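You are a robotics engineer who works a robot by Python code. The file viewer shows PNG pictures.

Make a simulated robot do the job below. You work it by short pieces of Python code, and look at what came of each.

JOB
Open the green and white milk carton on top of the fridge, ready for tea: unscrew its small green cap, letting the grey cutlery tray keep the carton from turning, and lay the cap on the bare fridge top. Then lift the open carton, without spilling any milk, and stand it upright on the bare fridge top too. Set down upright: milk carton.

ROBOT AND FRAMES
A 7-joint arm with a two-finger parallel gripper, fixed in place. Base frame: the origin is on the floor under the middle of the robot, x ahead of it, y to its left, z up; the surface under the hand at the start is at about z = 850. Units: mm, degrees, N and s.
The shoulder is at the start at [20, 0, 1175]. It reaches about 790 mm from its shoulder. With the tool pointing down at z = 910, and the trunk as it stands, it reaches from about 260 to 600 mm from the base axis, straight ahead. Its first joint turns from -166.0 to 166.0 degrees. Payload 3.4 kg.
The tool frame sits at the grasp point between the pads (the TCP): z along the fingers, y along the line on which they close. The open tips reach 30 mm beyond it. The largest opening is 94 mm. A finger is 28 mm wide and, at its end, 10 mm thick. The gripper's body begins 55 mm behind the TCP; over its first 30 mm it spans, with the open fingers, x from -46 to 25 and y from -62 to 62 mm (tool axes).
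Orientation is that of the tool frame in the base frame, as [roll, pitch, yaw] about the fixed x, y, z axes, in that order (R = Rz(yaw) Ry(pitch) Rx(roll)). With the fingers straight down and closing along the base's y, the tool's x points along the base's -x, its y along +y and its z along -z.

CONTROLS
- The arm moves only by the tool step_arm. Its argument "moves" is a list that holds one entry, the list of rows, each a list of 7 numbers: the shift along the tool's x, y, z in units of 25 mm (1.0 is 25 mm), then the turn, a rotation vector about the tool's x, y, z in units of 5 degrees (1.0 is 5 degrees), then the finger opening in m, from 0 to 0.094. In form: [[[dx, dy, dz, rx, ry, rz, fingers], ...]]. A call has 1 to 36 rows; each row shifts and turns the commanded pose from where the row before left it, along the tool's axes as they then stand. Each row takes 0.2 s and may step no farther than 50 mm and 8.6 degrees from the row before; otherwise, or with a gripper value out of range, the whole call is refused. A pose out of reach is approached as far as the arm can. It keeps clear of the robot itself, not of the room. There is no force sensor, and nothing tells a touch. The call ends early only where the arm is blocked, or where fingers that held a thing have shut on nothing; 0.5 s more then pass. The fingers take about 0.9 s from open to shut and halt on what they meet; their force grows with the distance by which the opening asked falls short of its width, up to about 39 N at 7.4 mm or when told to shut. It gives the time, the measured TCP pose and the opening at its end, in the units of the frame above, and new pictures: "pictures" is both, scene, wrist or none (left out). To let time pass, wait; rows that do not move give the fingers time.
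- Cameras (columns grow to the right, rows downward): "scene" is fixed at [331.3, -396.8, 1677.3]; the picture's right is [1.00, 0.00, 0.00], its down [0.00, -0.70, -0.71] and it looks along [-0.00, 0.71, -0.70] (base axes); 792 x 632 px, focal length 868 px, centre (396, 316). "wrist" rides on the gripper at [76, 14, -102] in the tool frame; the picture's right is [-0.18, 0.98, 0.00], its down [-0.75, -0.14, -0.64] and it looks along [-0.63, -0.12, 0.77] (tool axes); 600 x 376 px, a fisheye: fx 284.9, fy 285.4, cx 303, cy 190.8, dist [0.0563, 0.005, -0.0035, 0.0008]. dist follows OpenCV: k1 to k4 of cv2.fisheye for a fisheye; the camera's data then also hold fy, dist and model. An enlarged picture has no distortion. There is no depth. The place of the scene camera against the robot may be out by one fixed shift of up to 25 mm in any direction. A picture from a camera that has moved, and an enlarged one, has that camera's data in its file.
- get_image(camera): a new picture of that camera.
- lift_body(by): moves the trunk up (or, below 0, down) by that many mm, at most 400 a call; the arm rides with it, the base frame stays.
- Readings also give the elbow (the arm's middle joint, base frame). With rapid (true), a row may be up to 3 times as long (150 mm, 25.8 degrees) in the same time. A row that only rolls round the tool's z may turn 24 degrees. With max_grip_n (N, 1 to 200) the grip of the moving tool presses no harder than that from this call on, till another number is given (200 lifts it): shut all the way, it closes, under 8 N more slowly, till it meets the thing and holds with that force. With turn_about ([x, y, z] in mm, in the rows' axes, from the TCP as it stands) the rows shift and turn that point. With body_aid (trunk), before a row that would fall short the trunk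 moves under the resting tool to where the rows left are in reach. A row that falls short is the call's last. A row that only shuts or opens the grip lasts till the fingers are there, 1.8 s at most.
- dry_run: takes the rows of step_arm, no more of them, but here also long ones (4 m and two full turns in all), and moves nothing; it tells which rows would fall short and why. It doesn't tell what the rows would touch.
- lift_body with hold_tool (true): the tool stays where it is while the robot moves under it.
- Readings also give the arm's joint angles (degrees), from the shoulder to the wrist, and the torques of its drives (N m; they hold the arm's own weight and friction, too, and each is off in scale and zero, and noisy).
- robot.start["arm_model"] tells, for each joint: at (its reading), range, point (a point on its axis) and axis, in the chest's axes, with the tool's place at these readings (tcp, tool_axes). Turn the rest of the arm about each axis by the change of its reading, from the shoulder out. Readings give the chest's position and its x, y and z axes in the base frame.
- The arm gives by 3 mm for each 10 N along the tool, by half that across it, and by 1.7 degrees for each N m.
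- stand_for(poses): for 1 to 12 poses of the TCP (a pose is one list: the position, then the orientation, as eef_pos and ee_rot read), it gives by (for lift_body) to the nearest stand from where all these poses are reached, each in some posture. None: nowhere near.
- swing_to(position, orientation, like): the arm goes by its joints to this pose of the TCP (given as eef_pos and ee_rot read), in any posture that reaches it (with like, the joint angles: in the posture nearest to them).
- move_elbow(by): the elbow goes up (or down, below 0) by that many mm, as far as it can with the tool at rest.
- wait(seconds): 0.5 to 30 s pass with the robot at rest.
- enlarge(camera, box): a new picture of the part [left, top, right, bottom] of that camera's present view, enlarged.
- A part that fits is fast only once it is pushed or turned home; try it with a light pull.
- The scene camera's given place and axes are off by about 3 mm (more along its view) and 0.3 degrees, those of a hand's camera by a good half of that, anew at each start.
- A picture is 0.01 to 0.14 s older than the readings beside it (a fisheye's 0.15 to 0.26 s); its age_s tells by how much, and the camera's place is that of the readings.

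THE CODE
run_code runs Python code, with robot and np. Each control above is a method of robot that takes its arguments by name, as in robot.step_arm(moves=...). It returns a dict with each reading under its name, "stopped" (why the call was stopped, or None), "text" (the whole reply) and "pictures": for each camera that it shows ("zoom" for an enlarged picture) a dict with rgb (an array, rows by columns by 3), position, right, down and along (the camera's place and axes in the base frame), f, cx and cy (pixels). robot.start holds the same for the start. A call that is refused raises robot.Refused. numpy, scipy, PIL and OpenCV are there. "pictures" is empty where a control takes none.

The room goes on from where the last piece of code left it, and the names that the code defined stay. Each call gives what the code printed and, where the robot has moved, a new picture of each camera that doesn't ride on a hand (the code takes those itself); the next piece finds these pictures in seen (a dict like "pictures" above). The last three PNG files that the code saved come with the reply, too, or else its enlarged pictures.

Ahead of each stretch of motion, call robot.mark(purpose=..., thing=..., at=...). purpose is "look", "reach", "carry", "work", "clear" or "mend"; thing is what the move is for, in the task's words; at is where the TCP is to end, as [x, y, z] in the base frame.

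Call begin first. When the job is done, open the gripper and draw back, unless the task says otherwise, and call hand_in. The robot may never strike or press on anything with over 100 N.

Request:
begin()

```text
The code runs in /workdir/runs/start0.
time_s: 0.0
eef_pos: [280.6, 239.0, 1214.4]
ee_rot: [-180.0, 0.0, -179.9]
gripper_width: 93.9
joint angles: [-35.1, 12.1, 10.2, 99.6, 5.7, 68.3, 39.7]
joint torques: [-0.08, -9.3, 1.08, -7.55, 0.0, 0.06, 0.03]
elbow: [101.4, 63.8, 1483.5]
trunk travel left (down, up): [-295.0, 91.0]
chest position: [1.8, 2.2, 1175.4]
chest axes: [[1.0, 0.0004, -0.0009], [-0.0004, 1.0, -0.0014], [0.0009, 0.0014, 1.0]]
at 0 s; pictures: scene
```

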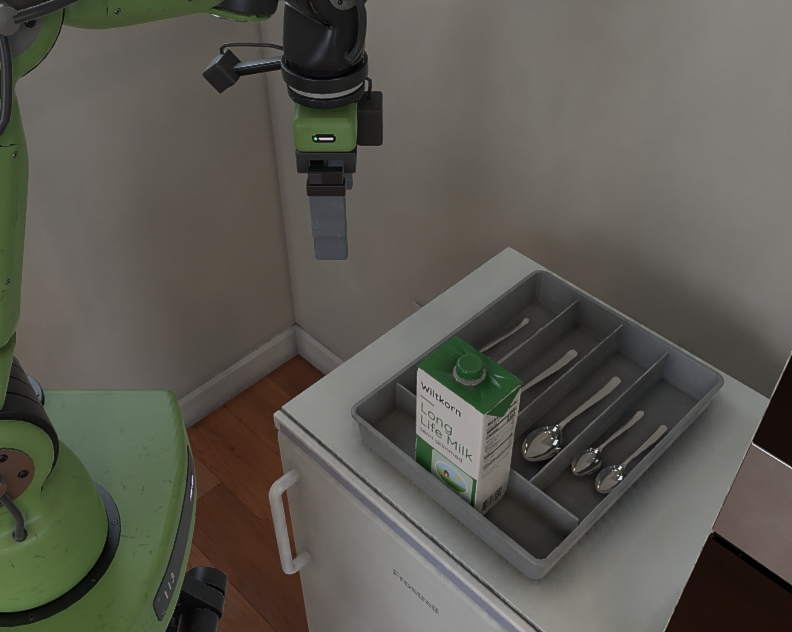

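```python
import numpy as np, cv2
from PIL import Image
print({k:(v if k not in('pictures',) else None) for k,v in robot.start.items()})
S0=robot.start['pictures']['scene']
print({k:v for k,v in S0.items() if k!='rgb'})
w=robot.get_image(camera='wrist')
W0=w['pictures']['wrist']
print({k:v for k,v in W0.items() if k!='rgb'})
Image.fromarray(W0['rgb']).resize((1200,752)).save('w0.png')
z=robot.enlarge(camera='scene',box=[380,320,580,530])
Z0=z['pictures']['zoom']
print({k:v for k,v in Z0.items() if k!='rgb'},Z0['rgb'].shape)
Image.fromarray(Z0['rgb']).save('z0.png')
z=robot.enlarge(camera='scene',box=[260,220,792,632])
Z1=z['pictures']['zoom']
print({k:v for k,v in Z1.items() if k!='rgb'},Z1['rgb'].shape)
Image.fromarray(Z1['rgb']).save('z1.png')
```

```text
{'stopped': None, 'text': 'time_s: 0.0\neef_pos: [280.6, 239.0, 1214.4]\nee_rot: [-180.0, 0.0, -179.9]\ngripper_width: 93.9\njoint angles: [-35.1, 12.1, 10.2, 99.6, 5.7, 68.3, 39.7]\njoint torques: [-0.08, -9.3, 1.08, -7.55, 0.0, 0.06, 0.03]\nelbow: [101.4, 63.8, 1483.5]\ntrunk travel left (down, up): [-295.0, 91.0]\nchest position: [1.8, 2.2, 1175.4]\nchest axes: [[1.0, 0.0004, -0.0009], [-0.0004, 1.0, -0.0014], [0.0009, 0.0014, 1.0]]', 'time_s': 0.0, 'eef_pos': [280.6, 239.0, 1214.4], 'ee_rot': [-180.0, 0.0, -179.9], 'gripper_width': 93.9, 'joint angles': [-35.1, 12.1, 10.2, 99.6, 5.7, 68.3, 39.7], 'joint torques': [-0.08, -9.3, 1.08, -7.55, 0.0, 0.06, 0.03], 'elbow': [101.4, 63.8, 1483.5], 'trunk travel left (down, up)': [-295.0, 91.0], 'chest position': [1.8, 2.2, 1175.4], 'chest axes': [[1.0, 0.0004, -0.0009], [-0.0004, 1.0, -0.0014], [0.0009, 0.0014, 1.0]], 'pictures': None, 'arm_model': {'at': [-35.09, 12.08, 10.19, 99.64, 5.71, 68.35, 39.72], 'range': [[-164.0, 164.0], [-84.0, 118.0], [-147.0, 147.0], [2.0, 147.0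], [-84.0, 84.0], [-115.0, 115.0], [-172.0, 172.0]], 'point': [[19.1, -1.5, -153.5], [18.9, -1.7, 0.8], [35.4, 9.8, 95.2], [97.4, 60.7, 308.6], [227.2, 192.6, 273.0], [278.5, 235.3, 246.6], [278.6, 235.5, 176.6]], 'axis': [[0.0009, 0.0014, -1.0], [-0.5749, 0.8182, 0.0007], [0.1703, 0.1189, 0.9782], [-0.7074, 0.7058, 0.0374], [-0.2828, -0.2342, -0.9301], [-0.6394, 0.7689, 0.0008], [0.0009, 0.0019, -1.0]], 'slides': [False, False, False, False, False, False, False], 'tcp': [278.7, 235.7, 41.6], 'tool_axes': [[-1.0, -0.0005, -0.0009], [-0.0005, 1.0, 0.0019], [0.0009, 0.0019, -1.0]]}}
{'position': array([ 331.3, -396.8, 1677.3]), 'right': array([1.e+00, 7.e-04, 0.e+00]), 'down': array([ 5.000e-04, -7.005e-01, -7.136e-01]), 'along': array([-5.000e-04,  7.136e-01, -7.005e-01]), 'f': 868.2, 'cx': 396.0, 'cy': 316.0, 'age_s': 0.112}
{'position': array([ 206. ,  253.8, 1316.6]), 'right': array([ 1.832e-01,  9.831e-01, -9.000e-04]), 'down': array([ 0.7541, -0.1399,  0.6418]), 'along': array([ 0.6308, -0.1183, -0.7669]), 'f': 284.9, 'cx': 303.0, 'cy': 190.8, 'fy': 285.4, 'dist': array([ 0.0563,  0.005 , -0.0035,  0.0008]), 'model': 'fisheye', 'age_s': 0.216}
{'position': array([ 331.3, -396.8, 1677.3]), 'right': array([1.e+00, 7.e-04, 0.e+00]), 'down': array([ 5.000e-04, -7.005e-01, -7.136e-01]), 'along': array([-5.000e-04,  7.136e-01, -7.005e-01]), 'f': 2612.9, 'cx': 143.2, 'cy': -12.0, 'age_s': 0.112} (632, 792, 3)
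{'position': array([ 331.3, -396.8, 1677.3]), 'right': array([1.e+00, 7.e-04, 0.e+00]), 'down': array([ 5.000e-04, -7.005e-01, -7.136e-01]), 'along': array([-5.000e-04,  7.136e-01, -7.005e-01]), 'f': 1292.5, 'cx': 202.5, 'cy': 161.6, 'age_s': 0.112} (632, 792, 3)
at 0 s; pictures: w0.png, z0.png, z1.png
```

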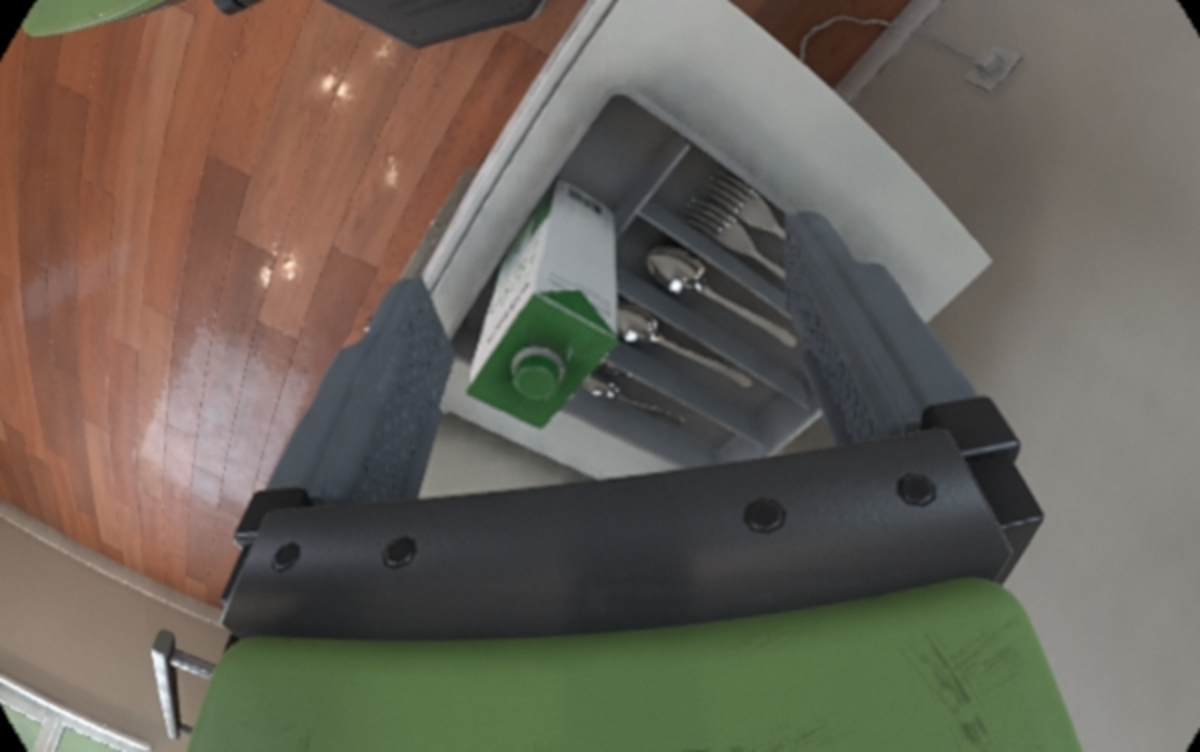

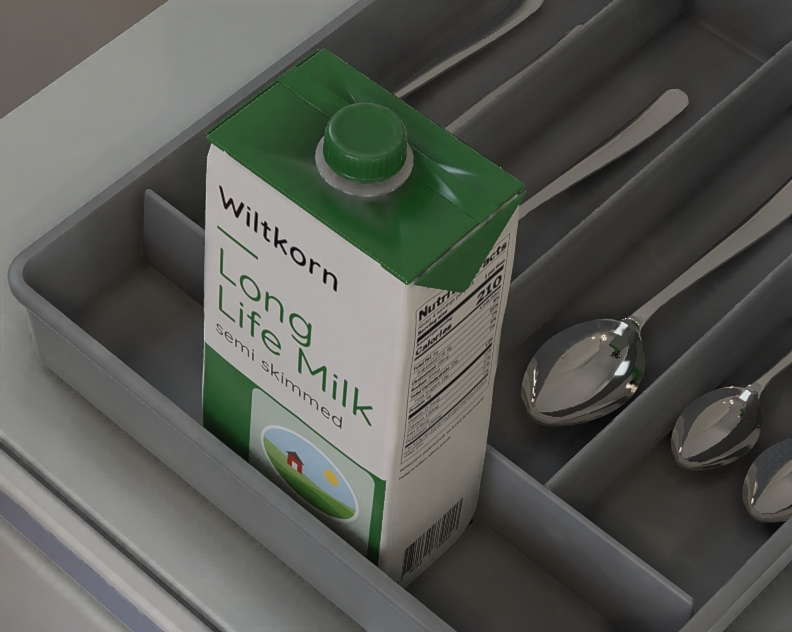

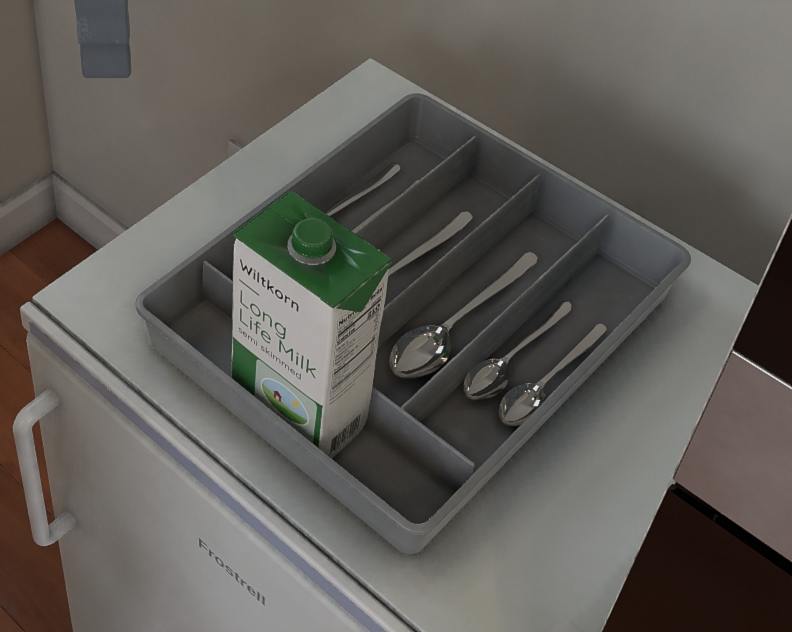

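```python
from scipy.spatial.transform import Rotation as Rot
from scipy.optimize import least_squares
def ray(P,u,v):
    if P.get('model')=='fisheye':
        K=np.array([[P['f'],0,P['cx']],[0,P['fy'],P['cy']],[0,0,1.]])
        x,y=cv2.fisheye.undistortPoints(np.array([[[u,v]]],float),K,np.array(P['dist'],float)).ravel()
    else:
        x=(u-P['cx'])/P['f'];y=(v-P['cy'])/P.get('fy',P['f'])
    d=x*np.array(P['right'])+y*np.array(P['down'])+np.array(P['along'])
    return np.array(P['position'],float),d/np.linalg.norm(d)
def proj(P,X):
    X=np.atleast_2d(np.array(X,float))-P['position']
    c=np.stack([X@P['right'],X@P['down'],X@P['along']],1)
    if P.get('model')=='fisheye':
        K=np.array([[P['f'],0,P['cx']],[0,P['fy'],P['cy']],[0,0,1.]])
        return cv2.fisheye.distortPoints((c[:,:2]/c[:,2:])[None].copy(),K,np.array(P['dist'],float))[0]
    return np.stack([P['cx']+P['f']*c[:,0]/c[:,2],P['cy']+P.get('fy',P['f'])*c[:,1]/c[:,2]],1)
def onz(P,u,v,z):
    o,d=ray(P,u,v);return o+d*(z-o[2])/d[2]
def tri(*rs):
    A=np.zeros((3,3));b=np.zeros(3)
    for o,d in rs:
        M=np.eye(3)-np.outer(d,d);A+=M;b+=M@o
    X=np.linalg.solve(A,b)
    return X,[np.linalg.norm(np.cross(X-o,d)) for o,d in rs]
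def zoom(cam,box,name=None):
    Z=robot.enlarge(camera=cam,box=box)['pictures']['zoom']
    if name: Image.fromarray(Z['rgb']).save(name)
    return Z
np.set_printoptions(precision=2,suppress=True)
WZ0=zoom('wrist',[205,75,335,225],'wz0.png')
print({k:v for k,v in WZ0.items() if k!='rgb'},WZ0['rgb'].shape)
WZ1=zoom('wrist',[190,0,520,260],'wz1.png')
print({k:v for k,v in WZ1.items() if k!='rgb'},WZ1['rgb'].shape)
ZG=zoom('scene',[250,130,410,280],'zg.png')
print({k:v for k,v in ZG.items() if k!='rgb'})
```

```text
{'position': array([ 206. ,  253.8, 1316.6]), 'right': array([ 0.18,  0.98, -0.  ]), 'down': array([ 0.75, -0.14,  0.64]), 'along': array([ 0.63, -0.12, -0.77]), 'f': 1062.5, 'cx': 435.6, 'cy': 467.9, 'age_s': 0.216} (600, 600, 3)
{'position': array([ 206. ,  253.8, 1316.6]), 'right': array([ 0.18,  0.98, -0.  ]), 'down': array([ 0.75, -0.14,  0.64]), 'along': array([ 0.63, -0.12, -0.77]), 'f': 386.0, 'cx': 184.2, 'cy': 425.1, 'age_s': 0.216} (600, 600, 3)
{'position': array([ 331.3, -396.8, 1677.3]), 'right': array([1., 0., 0.]), 'down': array([ 0.  , -0.7 , -0.71]), 'along': array([-0.  ,  0.71, -0.7 ]), 'f': 3658.0, 'cx': 674.1, 'cy': 783.7, 'age_s': 0.112}
at 0 s; pictures: wz0.png, wz1.png, zg.png
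```

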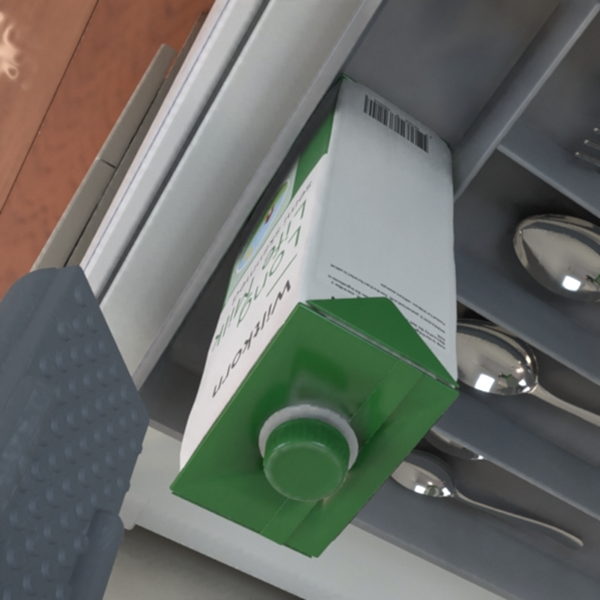

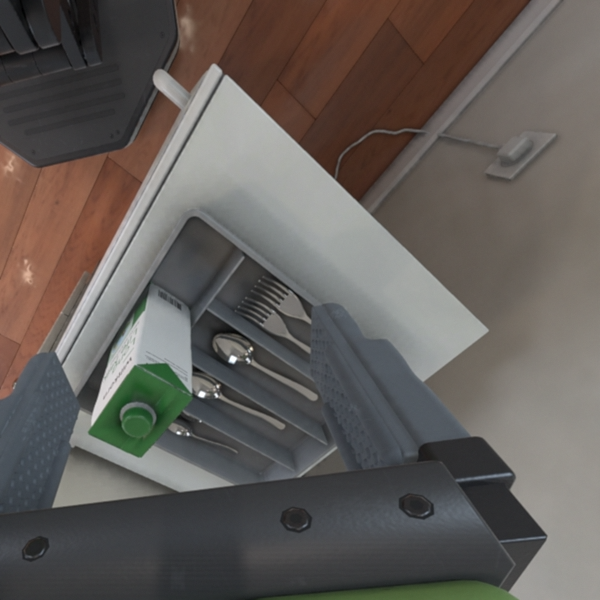

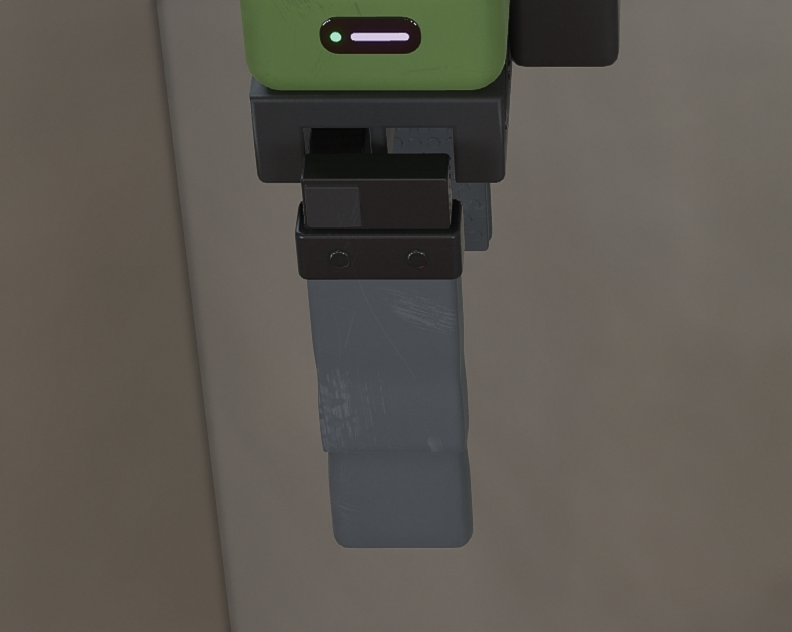

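```python
pairs={'A':(Z0,(208,135),WZ0,(301,303)),'B':(Z0,(322,48),WZ0,(459,388)),'C':(Z0,(525,187),WZ0,(316,557)),'D':(Z0,(409,284),WZ0,(171,490)),
'cap':(Z0,(365,130),WZ0,(305,469)),'FL':(Z1,(33,299),WZ1,(224,73)),'BL':(Z1,(371,58),WZ1,(489,331))}
for k,(P,a,Q,b) in pairs.items():
    print(k,*tri(ray(P,*a),ray(Q,*b)))
print(proj(ZG,[[280.6-14,182,1184.4],[280.6+14,182,1184.4],[280.6,192,1184.4],[280.6+14,286,1184.4]]))
def res(s):
    r=[]
    for k,(P,a,Q,b) in pairs.items():
        o1,d1=ray(P,*a);o2,d2=ray(Q,*b);n=np.cross(d1,d2);n/=np.linalg.norm(n)
        r.append((o1+s-o2)@n)
    return np.r_[r,s*0.02]
o=least_squares(res,np.zeros(3));print(o.x,o.fun)
```

```text
A [ 355.82  182.95 1043.9 ] [np.float64(4.343360096246203), np.float64(4.343360096246315)]
B [ 394.73  223.38 1043.89] [np.float64(4.230973710752017), np.float64(4.230973710751969)]
C [ 457.16  160.78 1044.72] [np.float64(4.609979247210372), np.float64(4.609979247210215)]
D [ 417.47  120.63 1044.51] [np.float64(4.837257076731533), np.float64(4.83725707673159)]
cap [ 405.6   172.1  1059.02] [np.float64(4.504577938210398), np.float64(4.504577938210331)]
FL [190.99 292.49 840.24] [np.float64(1.590192887237871), np.float64(1.5901928872378597)]
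BL [501.07 599.38 849.51] [np.float64(4.156608207369039), np.float64(4.156608207369019)]
[[363.96 524.43]
 [499.02 524.5 ]
 [433.79 493.41]
 [514.95 227.51]]
[ 0.13 22.42 -2.13] [ 0.74 -0.26  0.23  1.27  0.36 -1.17 -1.46  0.    0.45 -0.04]
at 0 s; pictures: none, as the robot has not moved
```

```python
def sh(P,s,rv=np.zeros(3)):
    Q=dict(P);Q['position']=np.array(P['position'])+s
    R=Rot.from_rotvec(np.radians(rv)).as_matrix()
    for k in('right','down','along'):Q[k]=R@np.array(P[k])
    return Q
def res(p):
    s=p[:3];rv=p[3:6];sw=p[6:9];rw=p[9:12]
    r=[]
    for k,(P,a,Q,b) in pairs.items():
        o1,d1=ray(sh(P,s,rv),*a);o2,d2=ray(sh(Q,sw,rw),*b);n=np.cross(d1,d2);n/=np.linalg.norm(n)
        r.append((o1-o2)@n/(0.5 if k not in('FL','BL') else 2))
        if k in('FL','BL'): r.append((tri((o1,d1),(o2,d2))[0][2]-850)/5)
    r+=list((proj(sh(ZG,s,rv),[[280.6,182,1184.4]])[0]-[402.5,547])/6)
    r+=list((proj(sh(ZG,s,rv),[[280.6+14,286,1184.4]])[0]-[491,250])/6)
    return np.r_[r,s/15,rv/0.3,sw/1.5,rw/0.3]
o=least_squares(res,np.zeros(12));print(o.x,o.fun)
p=o.x
for k,(P,a,Q,b) in pairs.items():
    print(k,*tri(ray(sh(P,p[:3],p[3:6]),*a),ray(sh(Q,p[6:9],p[9:]),*b)))
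SC=lambda P:sh(P,p[:3],p[3:6])
```

```text
[ 8.52  0.54  6.25 -0.01  0.07  0.17 -0.18 -0.42 -0.5  -0.03 -0.   -0.22] [ 0.17 -0.63 -0.12  0.88 -0.06 -1.12 -0.61  0.26  0.46  0.1   0.24 -0.17
  0.14  0.57  0.04  0.42 -0.02  0.23  0.57 -0.12 -0.28 -0.33 -0.11 -0.01
 -0.73]
A [ 358.29  183.76 1046.33] [np.float64(0.04147861728389587), np.float64(0.04147861728400951)]
B [ 397.49  224.01 1045.95] [np.float64(0.15699345310150845), np.float64(0.15699345310153684)]
C [ 460.27  161.2  1046.44] [np.float64(0.03006407320520258), np.float64(0.030064073205273805)]
D [ 420.28  121.26 1046.37] [np.float64(0.21981844667691344), np.float64(0.21981844667710704)]
cap [ 408.44  172.75 1060.92] [np.float64(0.014460764976668348), np.float64(0.014460764976635893)]
FL [193.84 291.76 846.94] [np.float64(1.1225707310836905), np.float64(1.1225707310837196)]
BL [503.73 598.94 852.29] [np.float64(0.26355191853220905), np.float64(0.26355191853195714)]
at 0 s; pictures: none, as the robot has not moved
```

```python
FL=np.array([194,292,850.]);U=np.array([.7071,-.7071,0]);V=np.array([.7071,.7071,0])
def uv(X):return np.array([(X-FL)@U,(X-FL)@V,X[2]])
for n,(a,z) in {'FL':((33,299),850),'BL':((371,58),850),'front':((415,628),850),'backR':((757,283),850),'R1':((674,480),850),'R2':((610,625),850),
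 'trayFRbase':((412,553),850),'trayFLbase':((152,345),850),'trayFRtop':((418,532),900),'trayFLtop':((136,303),900),'trayBLtop':((418,93),900),'trayBRtop':((691,257),900)}.items():
    X=onz(SC(Z1),*a,z);print(n,X,uv(X))
def topdown(P,z,name=None,x0=150,x1=900,y0=-150,y1=650):
    xs=np.arange(x0,x1);ys=np.arange(y1,y0,-1)
    G=np.stack(np.meshgrid(xs,ys),-1).reshape(-1,2);G=np.c_[G,np.full(len(G),z)]
    q=proj(P,G).reshape(len(ys),len(xs),2).astype(np.float32)
    im=cv2.remap(P['rgb'],q[...,0],q[...,1],cv2.INTER_LINEAR)
    for x in range(200,x1,100):cv2.line(im,(x-x0,0),(x-x0,len(ys)),(255,255,0),1);cv2.putText(im,str(x),(x-x0+2,12),0,.4,(255,255,0))
    for y in range(-100,y1,100):cv2.line(im,(0,y1-y),(len(xs),y1-y),(255,255,0),1);cv2.putText(im,str(y),(2,y1-y-2),0,.4,(255,255,0))
    if name:Image.fromarray(im).save(name)
    return im
topdown(SC(S0),850,'t0.png');topdown(W0,850,'t1.png')
ZC=zoom('scene',[405,325,537,430],'zc.png')
```

```text
FL [195.47 289.45 850.  ] [  2.85  -0.76 850.  ]
BL [504.01 601.33 850.  ] [  0.48 437.94 850.  ]
front [480.36   5.05 850.  ] [405.39  -0.42 850.  ]
backR [801.8  308.39 850.  ] [418.19 441.36 850.  ]
R1 [683.74 119.3  850.  ] [468.41 224.18 850.  ]
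R2 [612.02   7.57 850.  ] [496.7   94.46 850.  ]
trayFRbase [484.51  60.13 850.  ] [369.38  41.46 850.  ]
trayFLbase [295.85 242.07 850.  ] [107.33  36.71 850.  ]
trayFRtop [481.56  48.11 900.  ] [375.79  30.88 900.  ]
trayFLtop [284.74 244.52 900.  ] [ 97.73  30.59 900.  ]
trayBLtop [532.69 491.83 900.  ] [ 98.19 380.79 900.  ]
trayBRtop [729.27 293.24 900.  ] [377.61 379.37 900.  ]
at 0 s; pictures: t0.png, t1.png, zc.png
```

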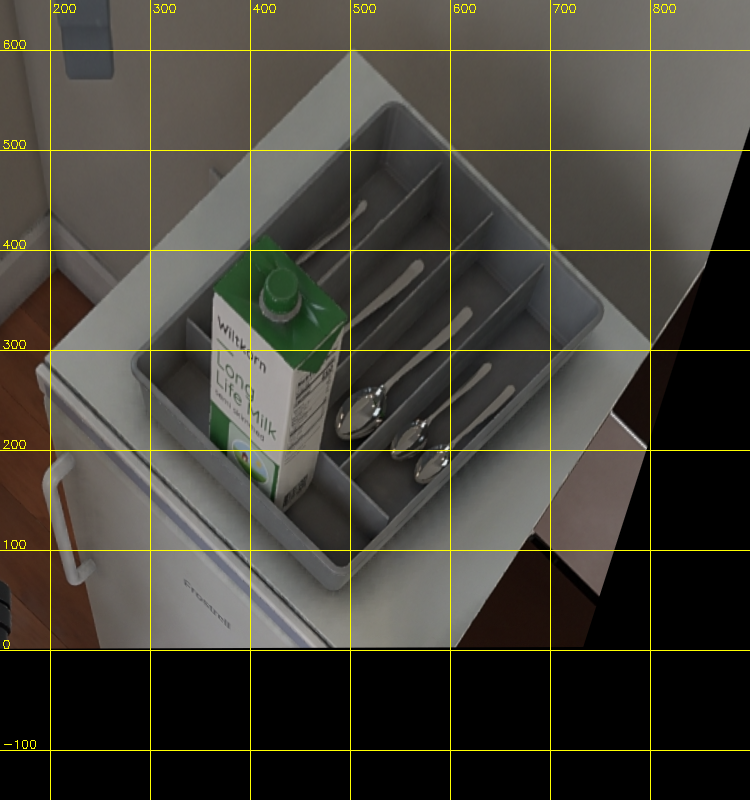

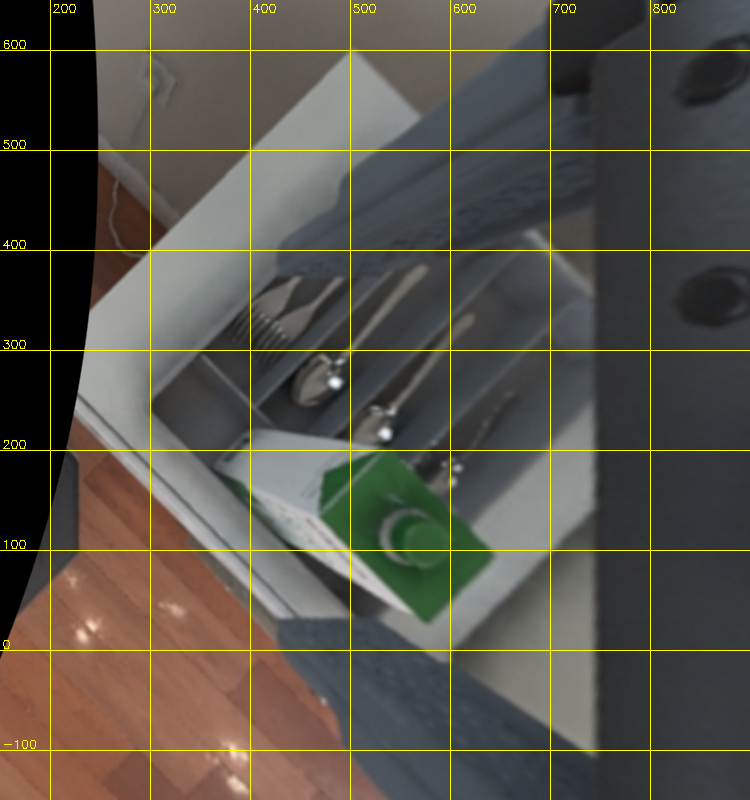

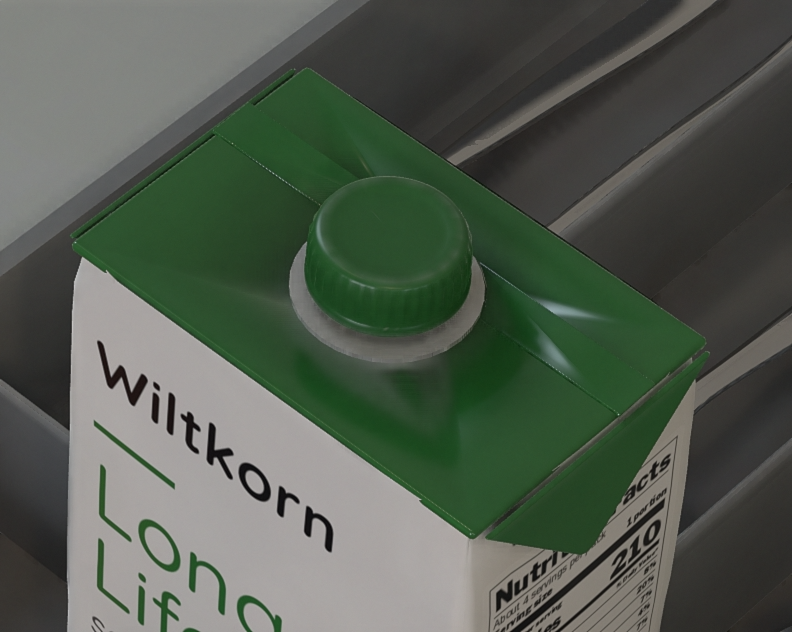

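```python
AM=robot.start['arm_model']
def Rof(e):return Rot.from_euler('xyz',e,degrees=True)
def down(yaw):return Rof([180,0,yaw])
def rows_from(p0,R0,poses):
    rows=[];p=np.array(p0,float);R=R0
    for q,Q,g in poses:
        d=R.inv().apply(np.array(q)-p)/25;r=np.degrees((R.inv()*Q).as_rotvec())/5
        rows.append([*map(float,d),*map(float,r),float(g)/1000]);p=np.array(q,float);R=Q
    return rows
def sm(t):return t*t*(3-2*t)
def show(r):print(r['text'] if r['stopped'] is None else 'STOPPED '+str(r['stopped'])+'\n'+r['text'])
last=robot.start
p0=np.array(last['eef_pos']);R0=Rof(last['ee_rot'])
for y1 in (45,35,25):
    N=16
    poses=[(p0+(np.array([408.5,172.7,1080])-p0)*t,down(180+(y1-180)*t),45) for t in np.arange(1,N+1)/N]
    poses+=[(np.array([408.5,172.7,1080]),down(y1+18*i),45) for i in range(1,21)]
    d=robot.dry_run(moves=[rows_from(p0,R0,poses)]);print(y1,d['text'])
for a in[(148,190),(692,602),(25,275),(415,600)]:
    print([uv(onz(SC(Z0),*a,z)) for z in (890,895,900)])
print(tri(ray(SC(Z0),148,190),ray(WZ1,242,254)))
F1=zoom('wrist',[120,120,260,260],'f1.png');F2=zoom('wrist',[370,90,510,230],'f2.png')
```

```text
45 every row is in reach
35 every row is in reach
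25 every row is in reach
[array([ 99.08, 104.91, 890.  ]), array([102.17, 101.84, 895.  ]), array([105.26,  98.76, 900.  ])]
[array([368.36, 105.31, 890.  ]), array([369.75, 102.23, 895.  ]), array([371.15,  99.15, 900.  ])]
[array([ 96.34,  39.98, 890.  ]), array([ 99.45,  37.31, 895.  ]), array([102.56,  34.64, 900.  ])]
[array([299.54,  37.24, 890.  ]), array([301.37,  34.58, 895.  ]), array([303.2 ,  31.93, 900.  ])]
(array([337.1 , 290.73, 895.26]), [np.float64(1.3116129037705704), np.float64(1.3116129037704227)])
at 0 s; pictures: scene, f1.png, f2.png
```

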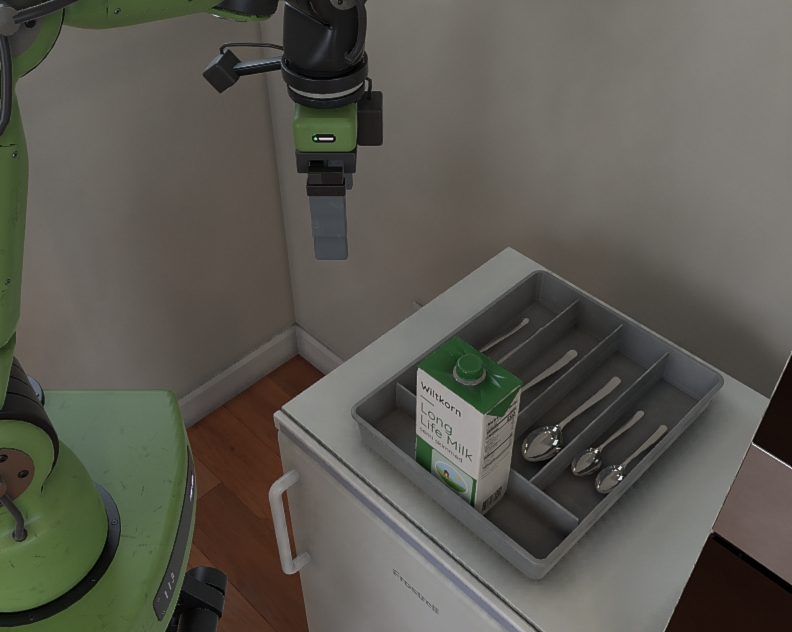

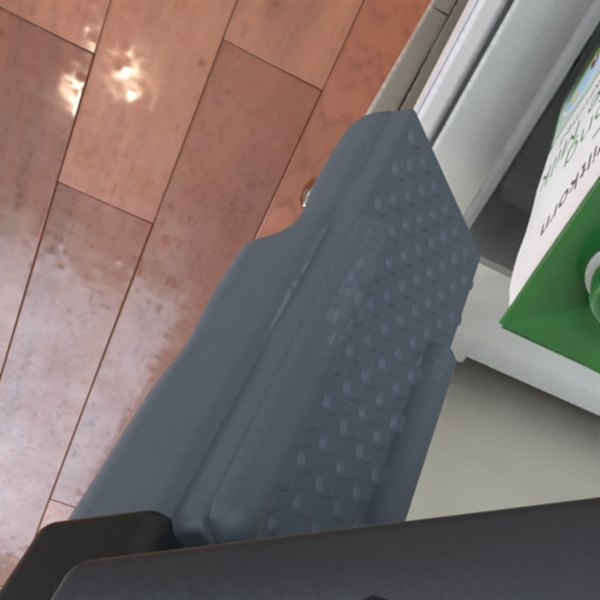

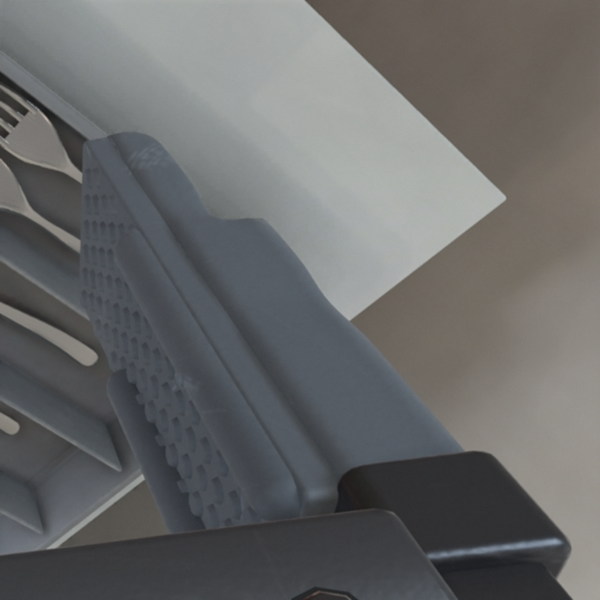

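```python
def fk(q,chest=np.array([1.8,2.2,1175.4])):
    T=np.eye(4);el=None
    for i in range(7):
        a=np.array(AM['axis'][i]);pt=np.array(AM['point'][i]);R=Rot.from_rotvec(a/np.linalg.norm(a)*np.radians(q[i]-AM['at'][i])).as_matrix()
        if i==3: el=(T@np.r_[pt,1])[:3]+chest
        M=np.eye(4);M[:3,:3]=R;M[:3,3]=pt-R@pt;T=T@M
    return (T@np.r_[AM['tcp'],1])[:3]+chest,Rot.from_matrix(T[:3,:3]@np.array(AM['tool_axes']).T),el
def ik(P,R,q0):
    f=lambda q:np.r_[fk(q)[0]-P,np.degrees((fk(q)[1]*R.inv()).as_rotvec())*3,(q-q0)[:6]*0.01]
    return least_squares(f,q0).x
q=np.array(AM['at'])
for t in np.linspace(0,1,8): q=ik(p0+(np.array([408.5,172.7,1080])-p0)*t,down(180+(40-180)*t),q)
print(q,fk(q)[2])
for y1 in (10,-10,-30):
    N=16
    poses=[(p0+(np.array([408.5,172.7,1080])-p0)*t,down(180+(y1-180)*t),45) for t in np.arange(1,N+1)/N]
    poses+=[(np.array([408.5,172.7,1080]),down(y1+23*i),45) for i in range(1,21)]
    d=robot.dry_run(moves=[rows_from(p0,R0,poses)]);print(y1,d['text'])
```

```text
[-22.14  33.59   3.32  96.99   2.91  49.51 162.69] [ 211.26   79.97 1425.55]
10 would fall short: row 34, 35, 36 (row 34: joint 5, 7 at its end (1 is at the shoulder); short by 1.0 mm and 13.0 degrees; another posture of the arm reaches the last pose; with body_aid the robot looks for a place from which the rows are in reach)
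-10 would fall short: row 16, 35, 36 (row 16: joint 5, 7 at its end (1 is at the shoulder); short by 7.0 mm and 8.0 degrees; another posture of the arm reaches the last pose; with body_aid the robot looks for a place from which the rows are in reach)
-30 would fall short: row 14, 15, 16, 17, 36 (row 14: joint 5, 7 at its end (1 is at the shoulder); short by 4.0 mm and 3.0 degrees; another posture of the arm reaches the last pose; with body_aid the robot looks for a place from which the rows are in reach)
at 0 s; pictures: scene
```

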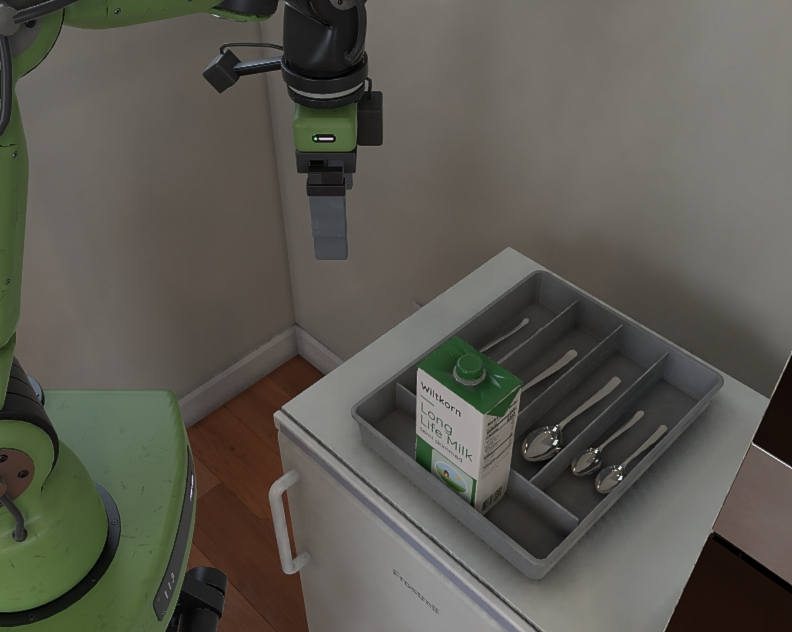

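```python
def trap(N,a=3):
    w=np.minimum(1,np.minimum(np.arange(1,N+1),np.arange(N,0,-1))/a);return np.cumsum(w)/w.sum()
def go(poses,start=None,**kw):
    global last,cmd
    p0,R0=start if start is not None else (np.array(last['eef_pos']),Rof(last['ee_rot']))
    last=robot.step_arm(moves=[rows_from(p0,R0,poses)],**kw);cmd=(np.array(poses[-1][0],float),poses[-1][1]);show(last);return last
tg=np.array([408.5,172.7,1106.])
poses=[]
for t in trap(20):
    P=p0+(tg-p0)*t;P[:2]=(p0+(tg-p0)*(1-(1-t)**1.4))[:2]
    poses.append((P,down(180.1+(40-180.1)*t),94+(46-94)*min(1,t*1.3)))
robot.mark(purpose='reach',thing='small green cap',at=[408.5,172.7,1080])
go(poses,pictures='wrist')
W1=robot.get_image(camera='wrist')['pictures']['wrist']
Image.fromarray(W1['rgb']).resize((1200,752)).save('w1.png')
c=proj(W1,[408.5,172.7,1055])[0];print(c)
WZ2=zoom('wrist',[int(c[0]-95),int(c[1]-95),int(c[0]+95),int(c[1]+95)],'wz2.png')
Z2=zoom('scene',[390,280,555,420],'z2.png')
```

```text
time_s: 5.2
eef_pos: [407.9, 172.6, 1107.1]
ee_rot: [180.0, 0.2, 40.1]
gripper_width: 46.2
joint angles: [-11.2, 32.3, 24.1, 94.3, 21.8, 53.8, 154.0]
joint torques: [0.08, -13.07, 1.96, -6.9, 0.08, 0.16, 0.02]
elbow: [211.5, 51.6, 1431.5]
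joints allow a turn about the tool's z of: [40.0, -360.0]
trunk travel left (down, up): [-295.0, 91.0]
chest position: [2.3, 1.9, 1175.4]
chest axes: [[1.0, 0.0, -0.0014], [0.0, 1.0, -0.0012], [0.0014, 0.0012, 1.0]]
[305.04 122.9 ]
at 5 s; pictures: scene, w1.png, wz2.png, z2.png
```

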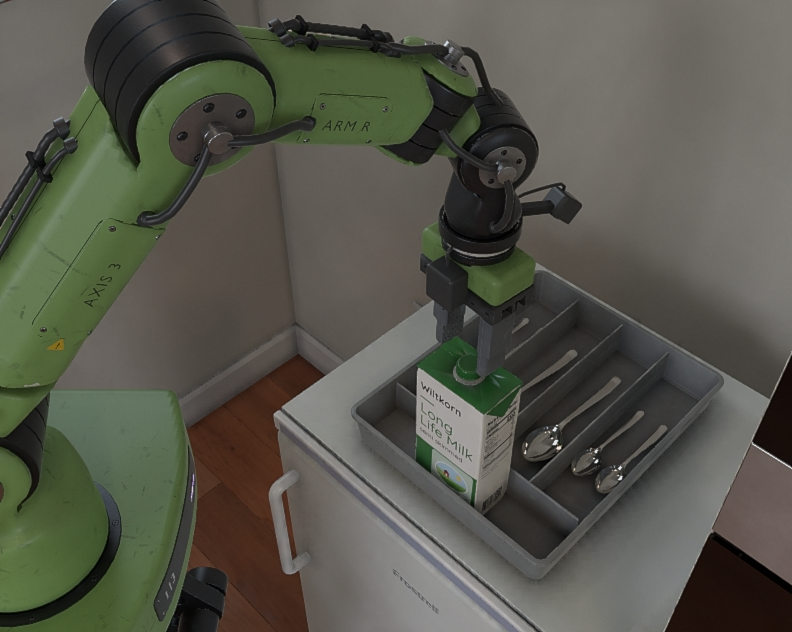

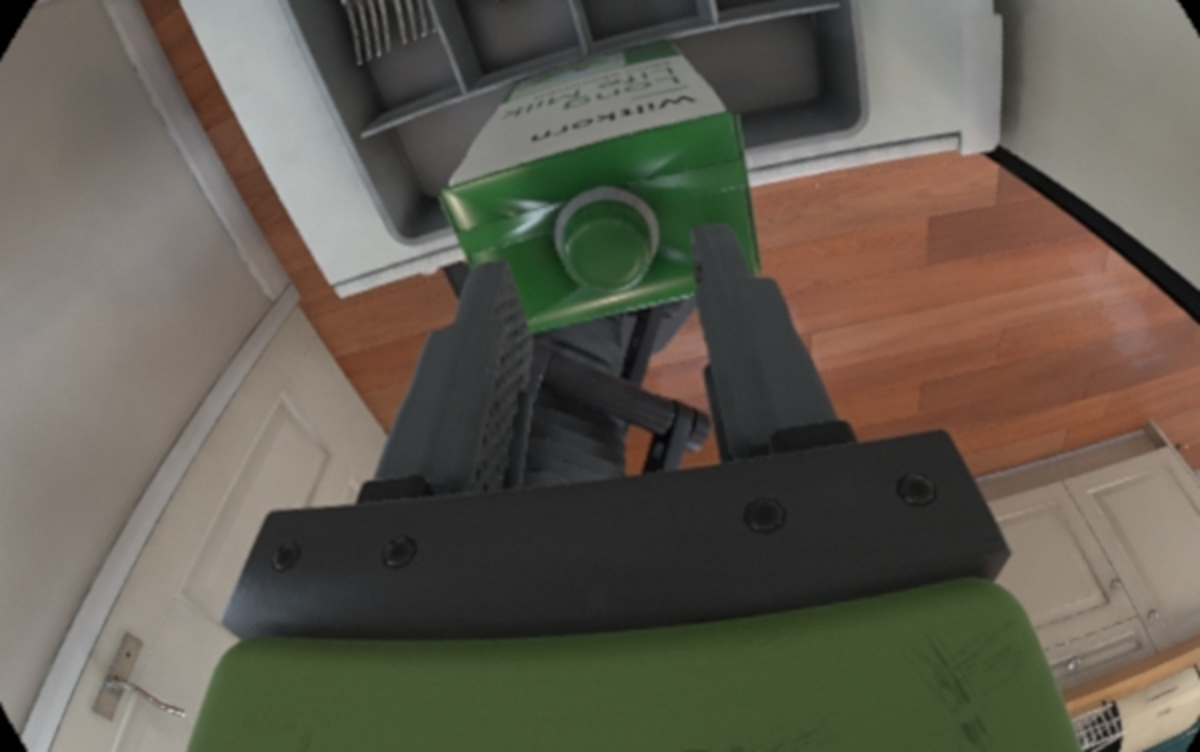

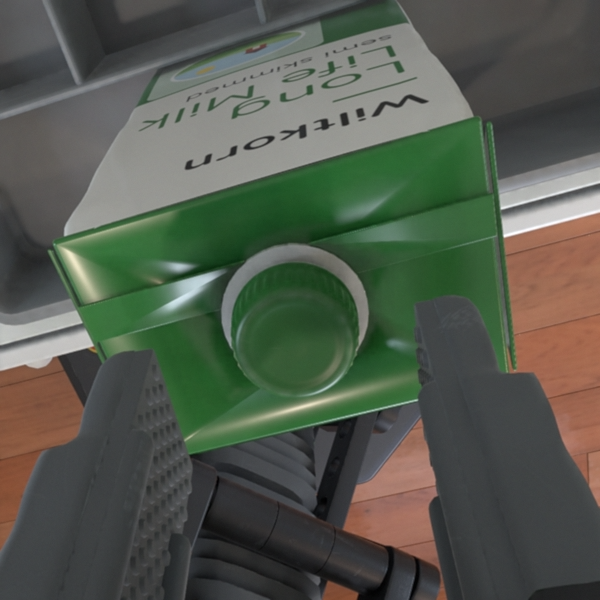

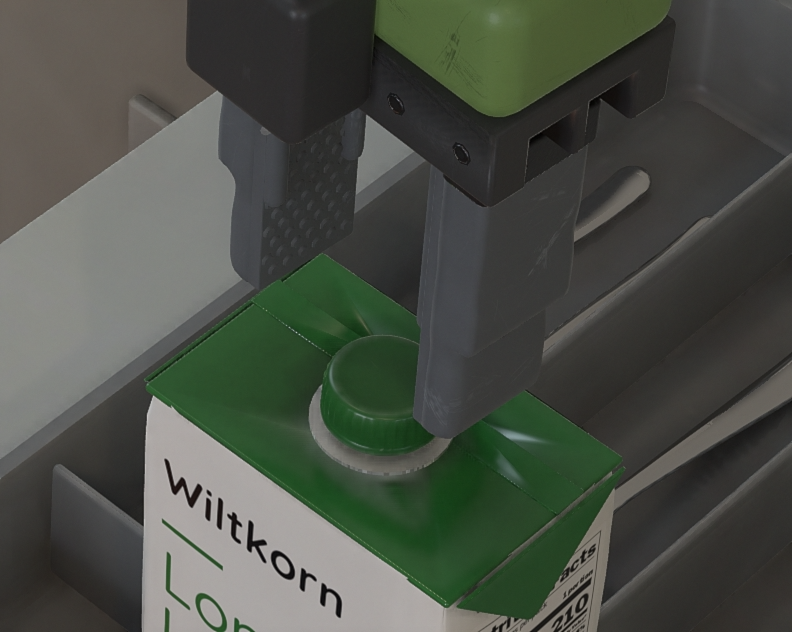

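```python
T0=(np.array(robot.start['eef_pos']),Rof(robot.start['ee_rot']));T1=(np.array(last['eef_pos']),Rof(last['ee_rot']))
for n,rs in {'cap':[(SC(ZC),(389,229)),(WZ0,(305,469)),(WZ2,(296,342))],'B':[(SC(ZC),(304,68)),(WZ0,(459,390)),(WZ2,(54,241))],'C':[(SC(ZC),(705,343)),(WZ0,(316,557)),(WZ2,(481,117))]}.items():
    R=[ray(P,*a) for P,a in rs]
    print(n,tri(*R),tri(R[0],R[2]),tri(R[1],R[2]))
def circ(c,r,n=60):
    t=np.linspace(0,2*np.pi,n);return np.array(c)+np.c_[r*np.cos(t),r*np.sin(t),0*t]
def draw(P,curves,name,s=1):
    im=cv2.resize(P['rgb'],None,fx=s,fy=s,interpolation=cv2.INTER_CUBIC)
    for C in curves:
        for q in (proj(P,C)+.5)*s-.5: cv2.circle(im,(int(round(q[0])),int(round(q[1]))),1,(255,0,0),-1)
    Image.fromarray(im).save(name)
def tips(T,g):
    return [T[0]+T[1].apply([[x,s*g/2,30] for x in np.linspace(-14,14,15)]) for s in(1,-1)]
cs=[circ([408.5,172.7,1061],12.5),circ([408.5,172.7,1050],13.5),circ([408.5,172.7,1047],16)]+tips(T1,46.2)
WZ3=zoom('wrist',[245,70,365,190])
draw(WZ3,cs,'a.png',1.5);draw(SC(Z2),cs,'b.png');draw(SC(ZC),cs[:3],'c.png')
```

```text
cap (array([ 408.76,  173.57, 1060.94]), [np.float64(0.44862421450711554), np.float64(0.5841676752926815), np.float64(0.30134380881898404)]) (array([ 408.5 ,  173.31, 1060.7 ]), [np.float64(0.15235648963108908), np.float64(0.15235648963105208)]) (array([ 408.79,  173.87, 1061.58]), [np.float64(0.26868129136760205), np.float64(0.26868129136762114)])
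B (array([ 397.83,  224.77, 1046.2 ]), [np.float64(0.8501802147280045), np.float64(0.6772301305335621), np.float64(0.667545121984888)]) (array([ 397.44,  224.75, 1045.57]), [np.float64(0.6272054233492245), np.float64(0.627205423349385)]) (array([ 397.7 ,  225.08, 1047.33]), [np.float64(0.13944403024886212), np.float64(0.13944403024881905)])
C (array([ 460.25,  162.27, 1046.39]), [np.float64(0.6622941173947817), np.float64(0.8401503024065742), np.float64(0.39308000365696805)]) (array([ 459.94,  162.04, 1045.74]), [np.float64(0.15506313881716266), np.float64(0.15506313881706482)]) (array([ 459.99,  162.86, 1047.73]), [np.float64(0.1664563764010485), np.float64(0.16645637640095998)])
at 5 s; pictures: a.png, b.png, c.png
```

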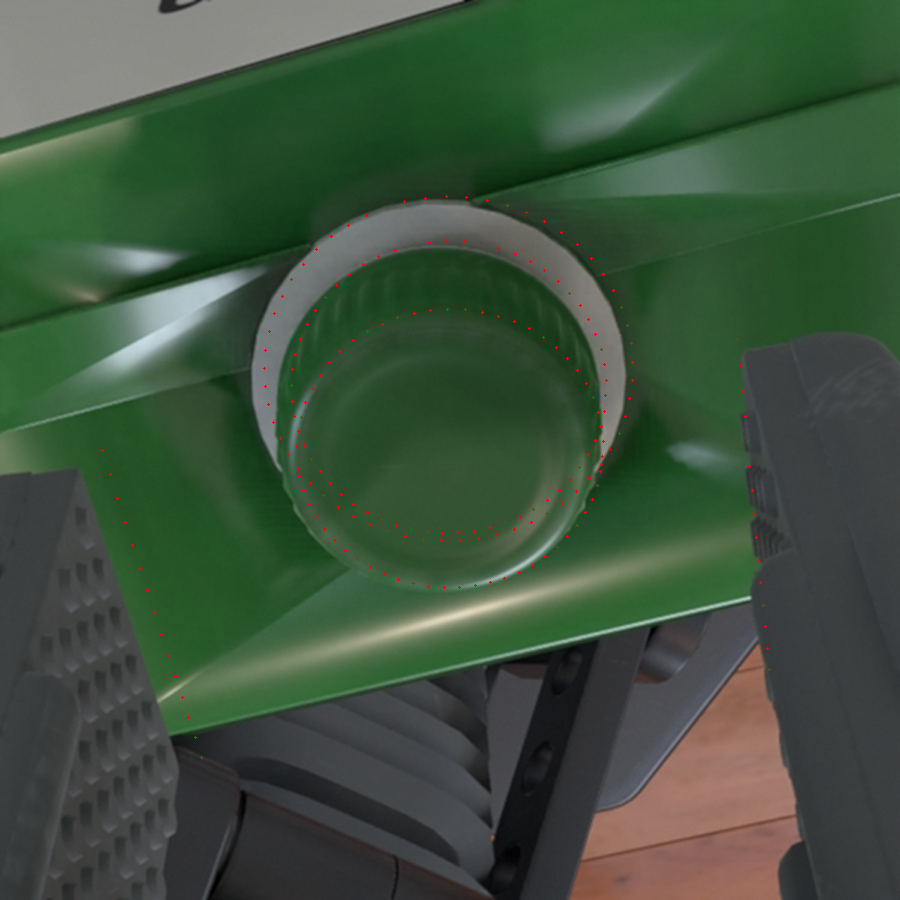

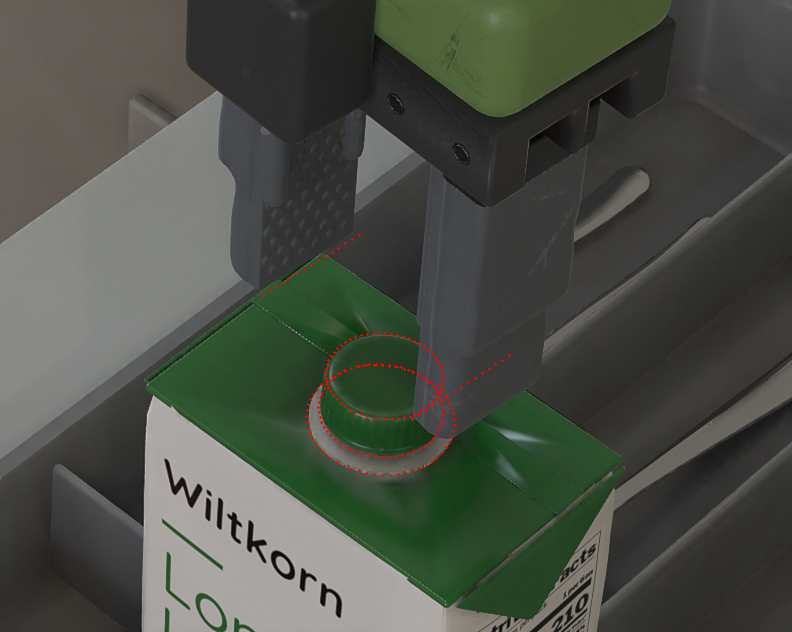

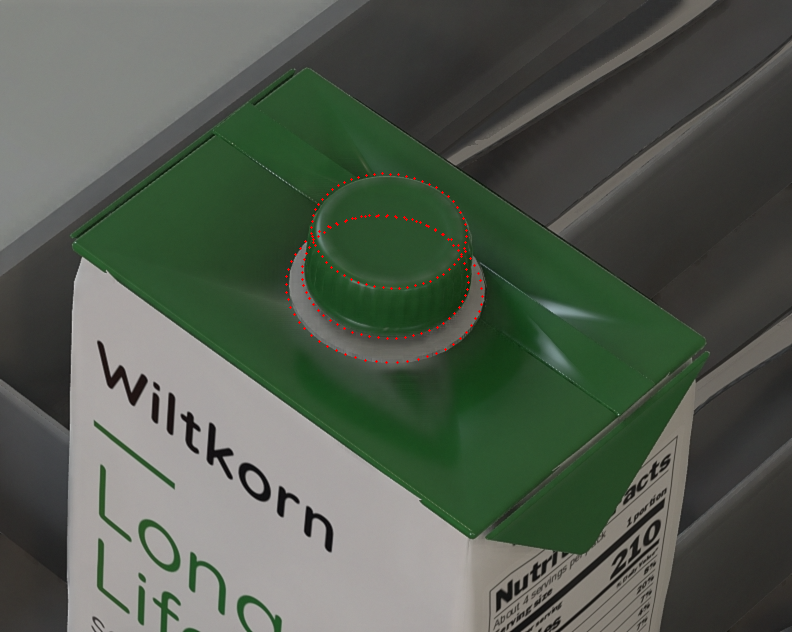

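```python
CAP=np.array([408.8,172.9])
robot.mark(purpose='reach',thing='small green cap',at=[408.8,172.9,1080.2])
poses=[([*CAP,z],down(40),g) for z,g in((1100,44),(1091,42),(1084,40),(1080.2,40))]
go(poses)
Z3=zoom('scene',[405,310,537,415],'z3.png')
WZ4=zoom('wrist',[225,80,365,220],'wz4.png')
```

```text
time_s: 6.2
eef_pos: [409.1, 171.8, 1079.3]
ee_rot: [180.0, 0.0, 39.9]
gripper_width: 40.3
joint angles: [-10.5, 35.0, 24.5, 96.7, 21.0, 48.7, 154.8]
joint torques: [0.24, -13.89, 2.18, -6.89, -0.1, 0.0, 0.02]
elbow: [222.1, 52.5, 1422.4]
joints allow a turn about the tool's z of: [20.0, -350.0]
trunk travel left (down, up): [-295.0, 91.0]
chest position: [1.8, 1.7, 1173.8]
chest axes: [[1.0, 0.0, -0.0016], [0.0, 1.0, -0.0012], [0.0016, 0.0012, 1.0]]
at 6 s; pictures: scene, z3.png, wz4.png
```

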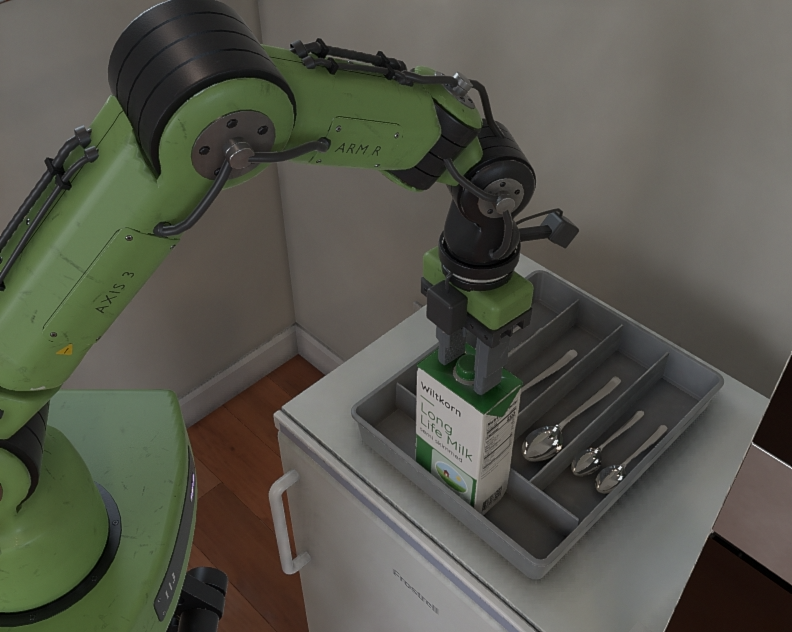

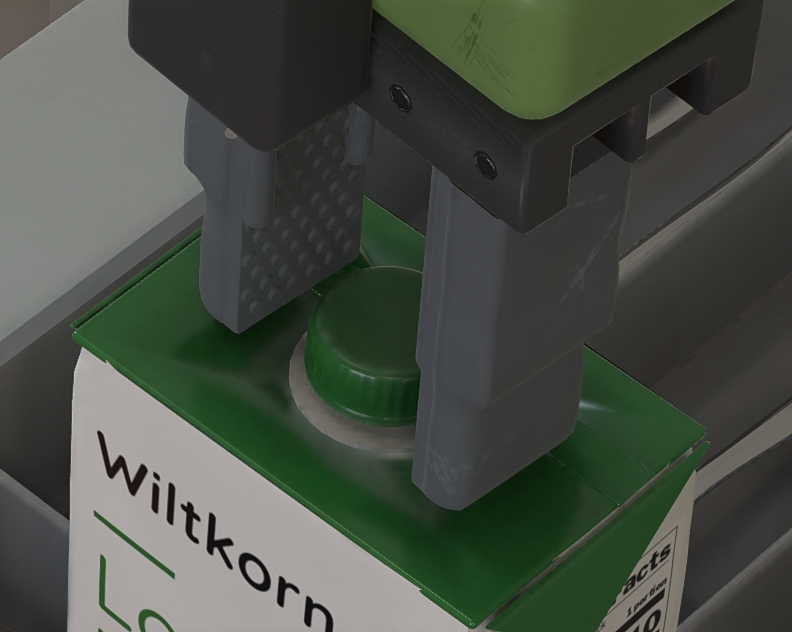

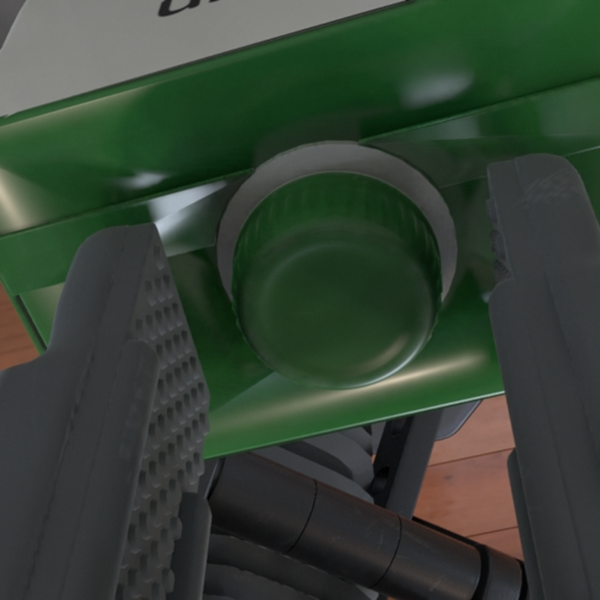

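```python
robot.mark(purpose='reach',thing='small green cap',at=[408.9,172.6,1080])
last=robot.step_arm(moves=[[[0,-0.4/25,-0.8/25,0,0,0,0.0],[0,0,0,0,0,0,0.0]]]);show(last)
Z4=zoom('scene',[405,310,537,415],'z4.png')
WZ5=zoom('wrist',[225,80,365,220],'wz5.png')
S4=zoom('scene',[260,220,792,632])
```

```text
time_s: 7.4
eef_pos: [409.9, 172.6, 1080.3]
ee_rot: [-179.9, 0.1, 39.9]
gripper_width: 26.2
joint angles: [-10.6, 35.0, 24.5, 96.5, 21.1, 49.0, 154.8]
joint torques: [0.2, -15.05, 2.0, -7.13, 0.19, -0.1, -0.01]
elbow: [223.8, 50.6, 1421.0]
joints allow a turn about the tool's z of: [20.0, -350.0]
trunk travel left (down, up): [-295.0, 91.0]
chest position: [1.7, 1.9, 1173.8]
chest axes: [[1.0, 0.0, -0.0016], [0.0, 1.0, -0.0014], [0.0016, 0.0014, 1.0]]
at 7 s; pictures: scene, z4.png, wz5.png
```

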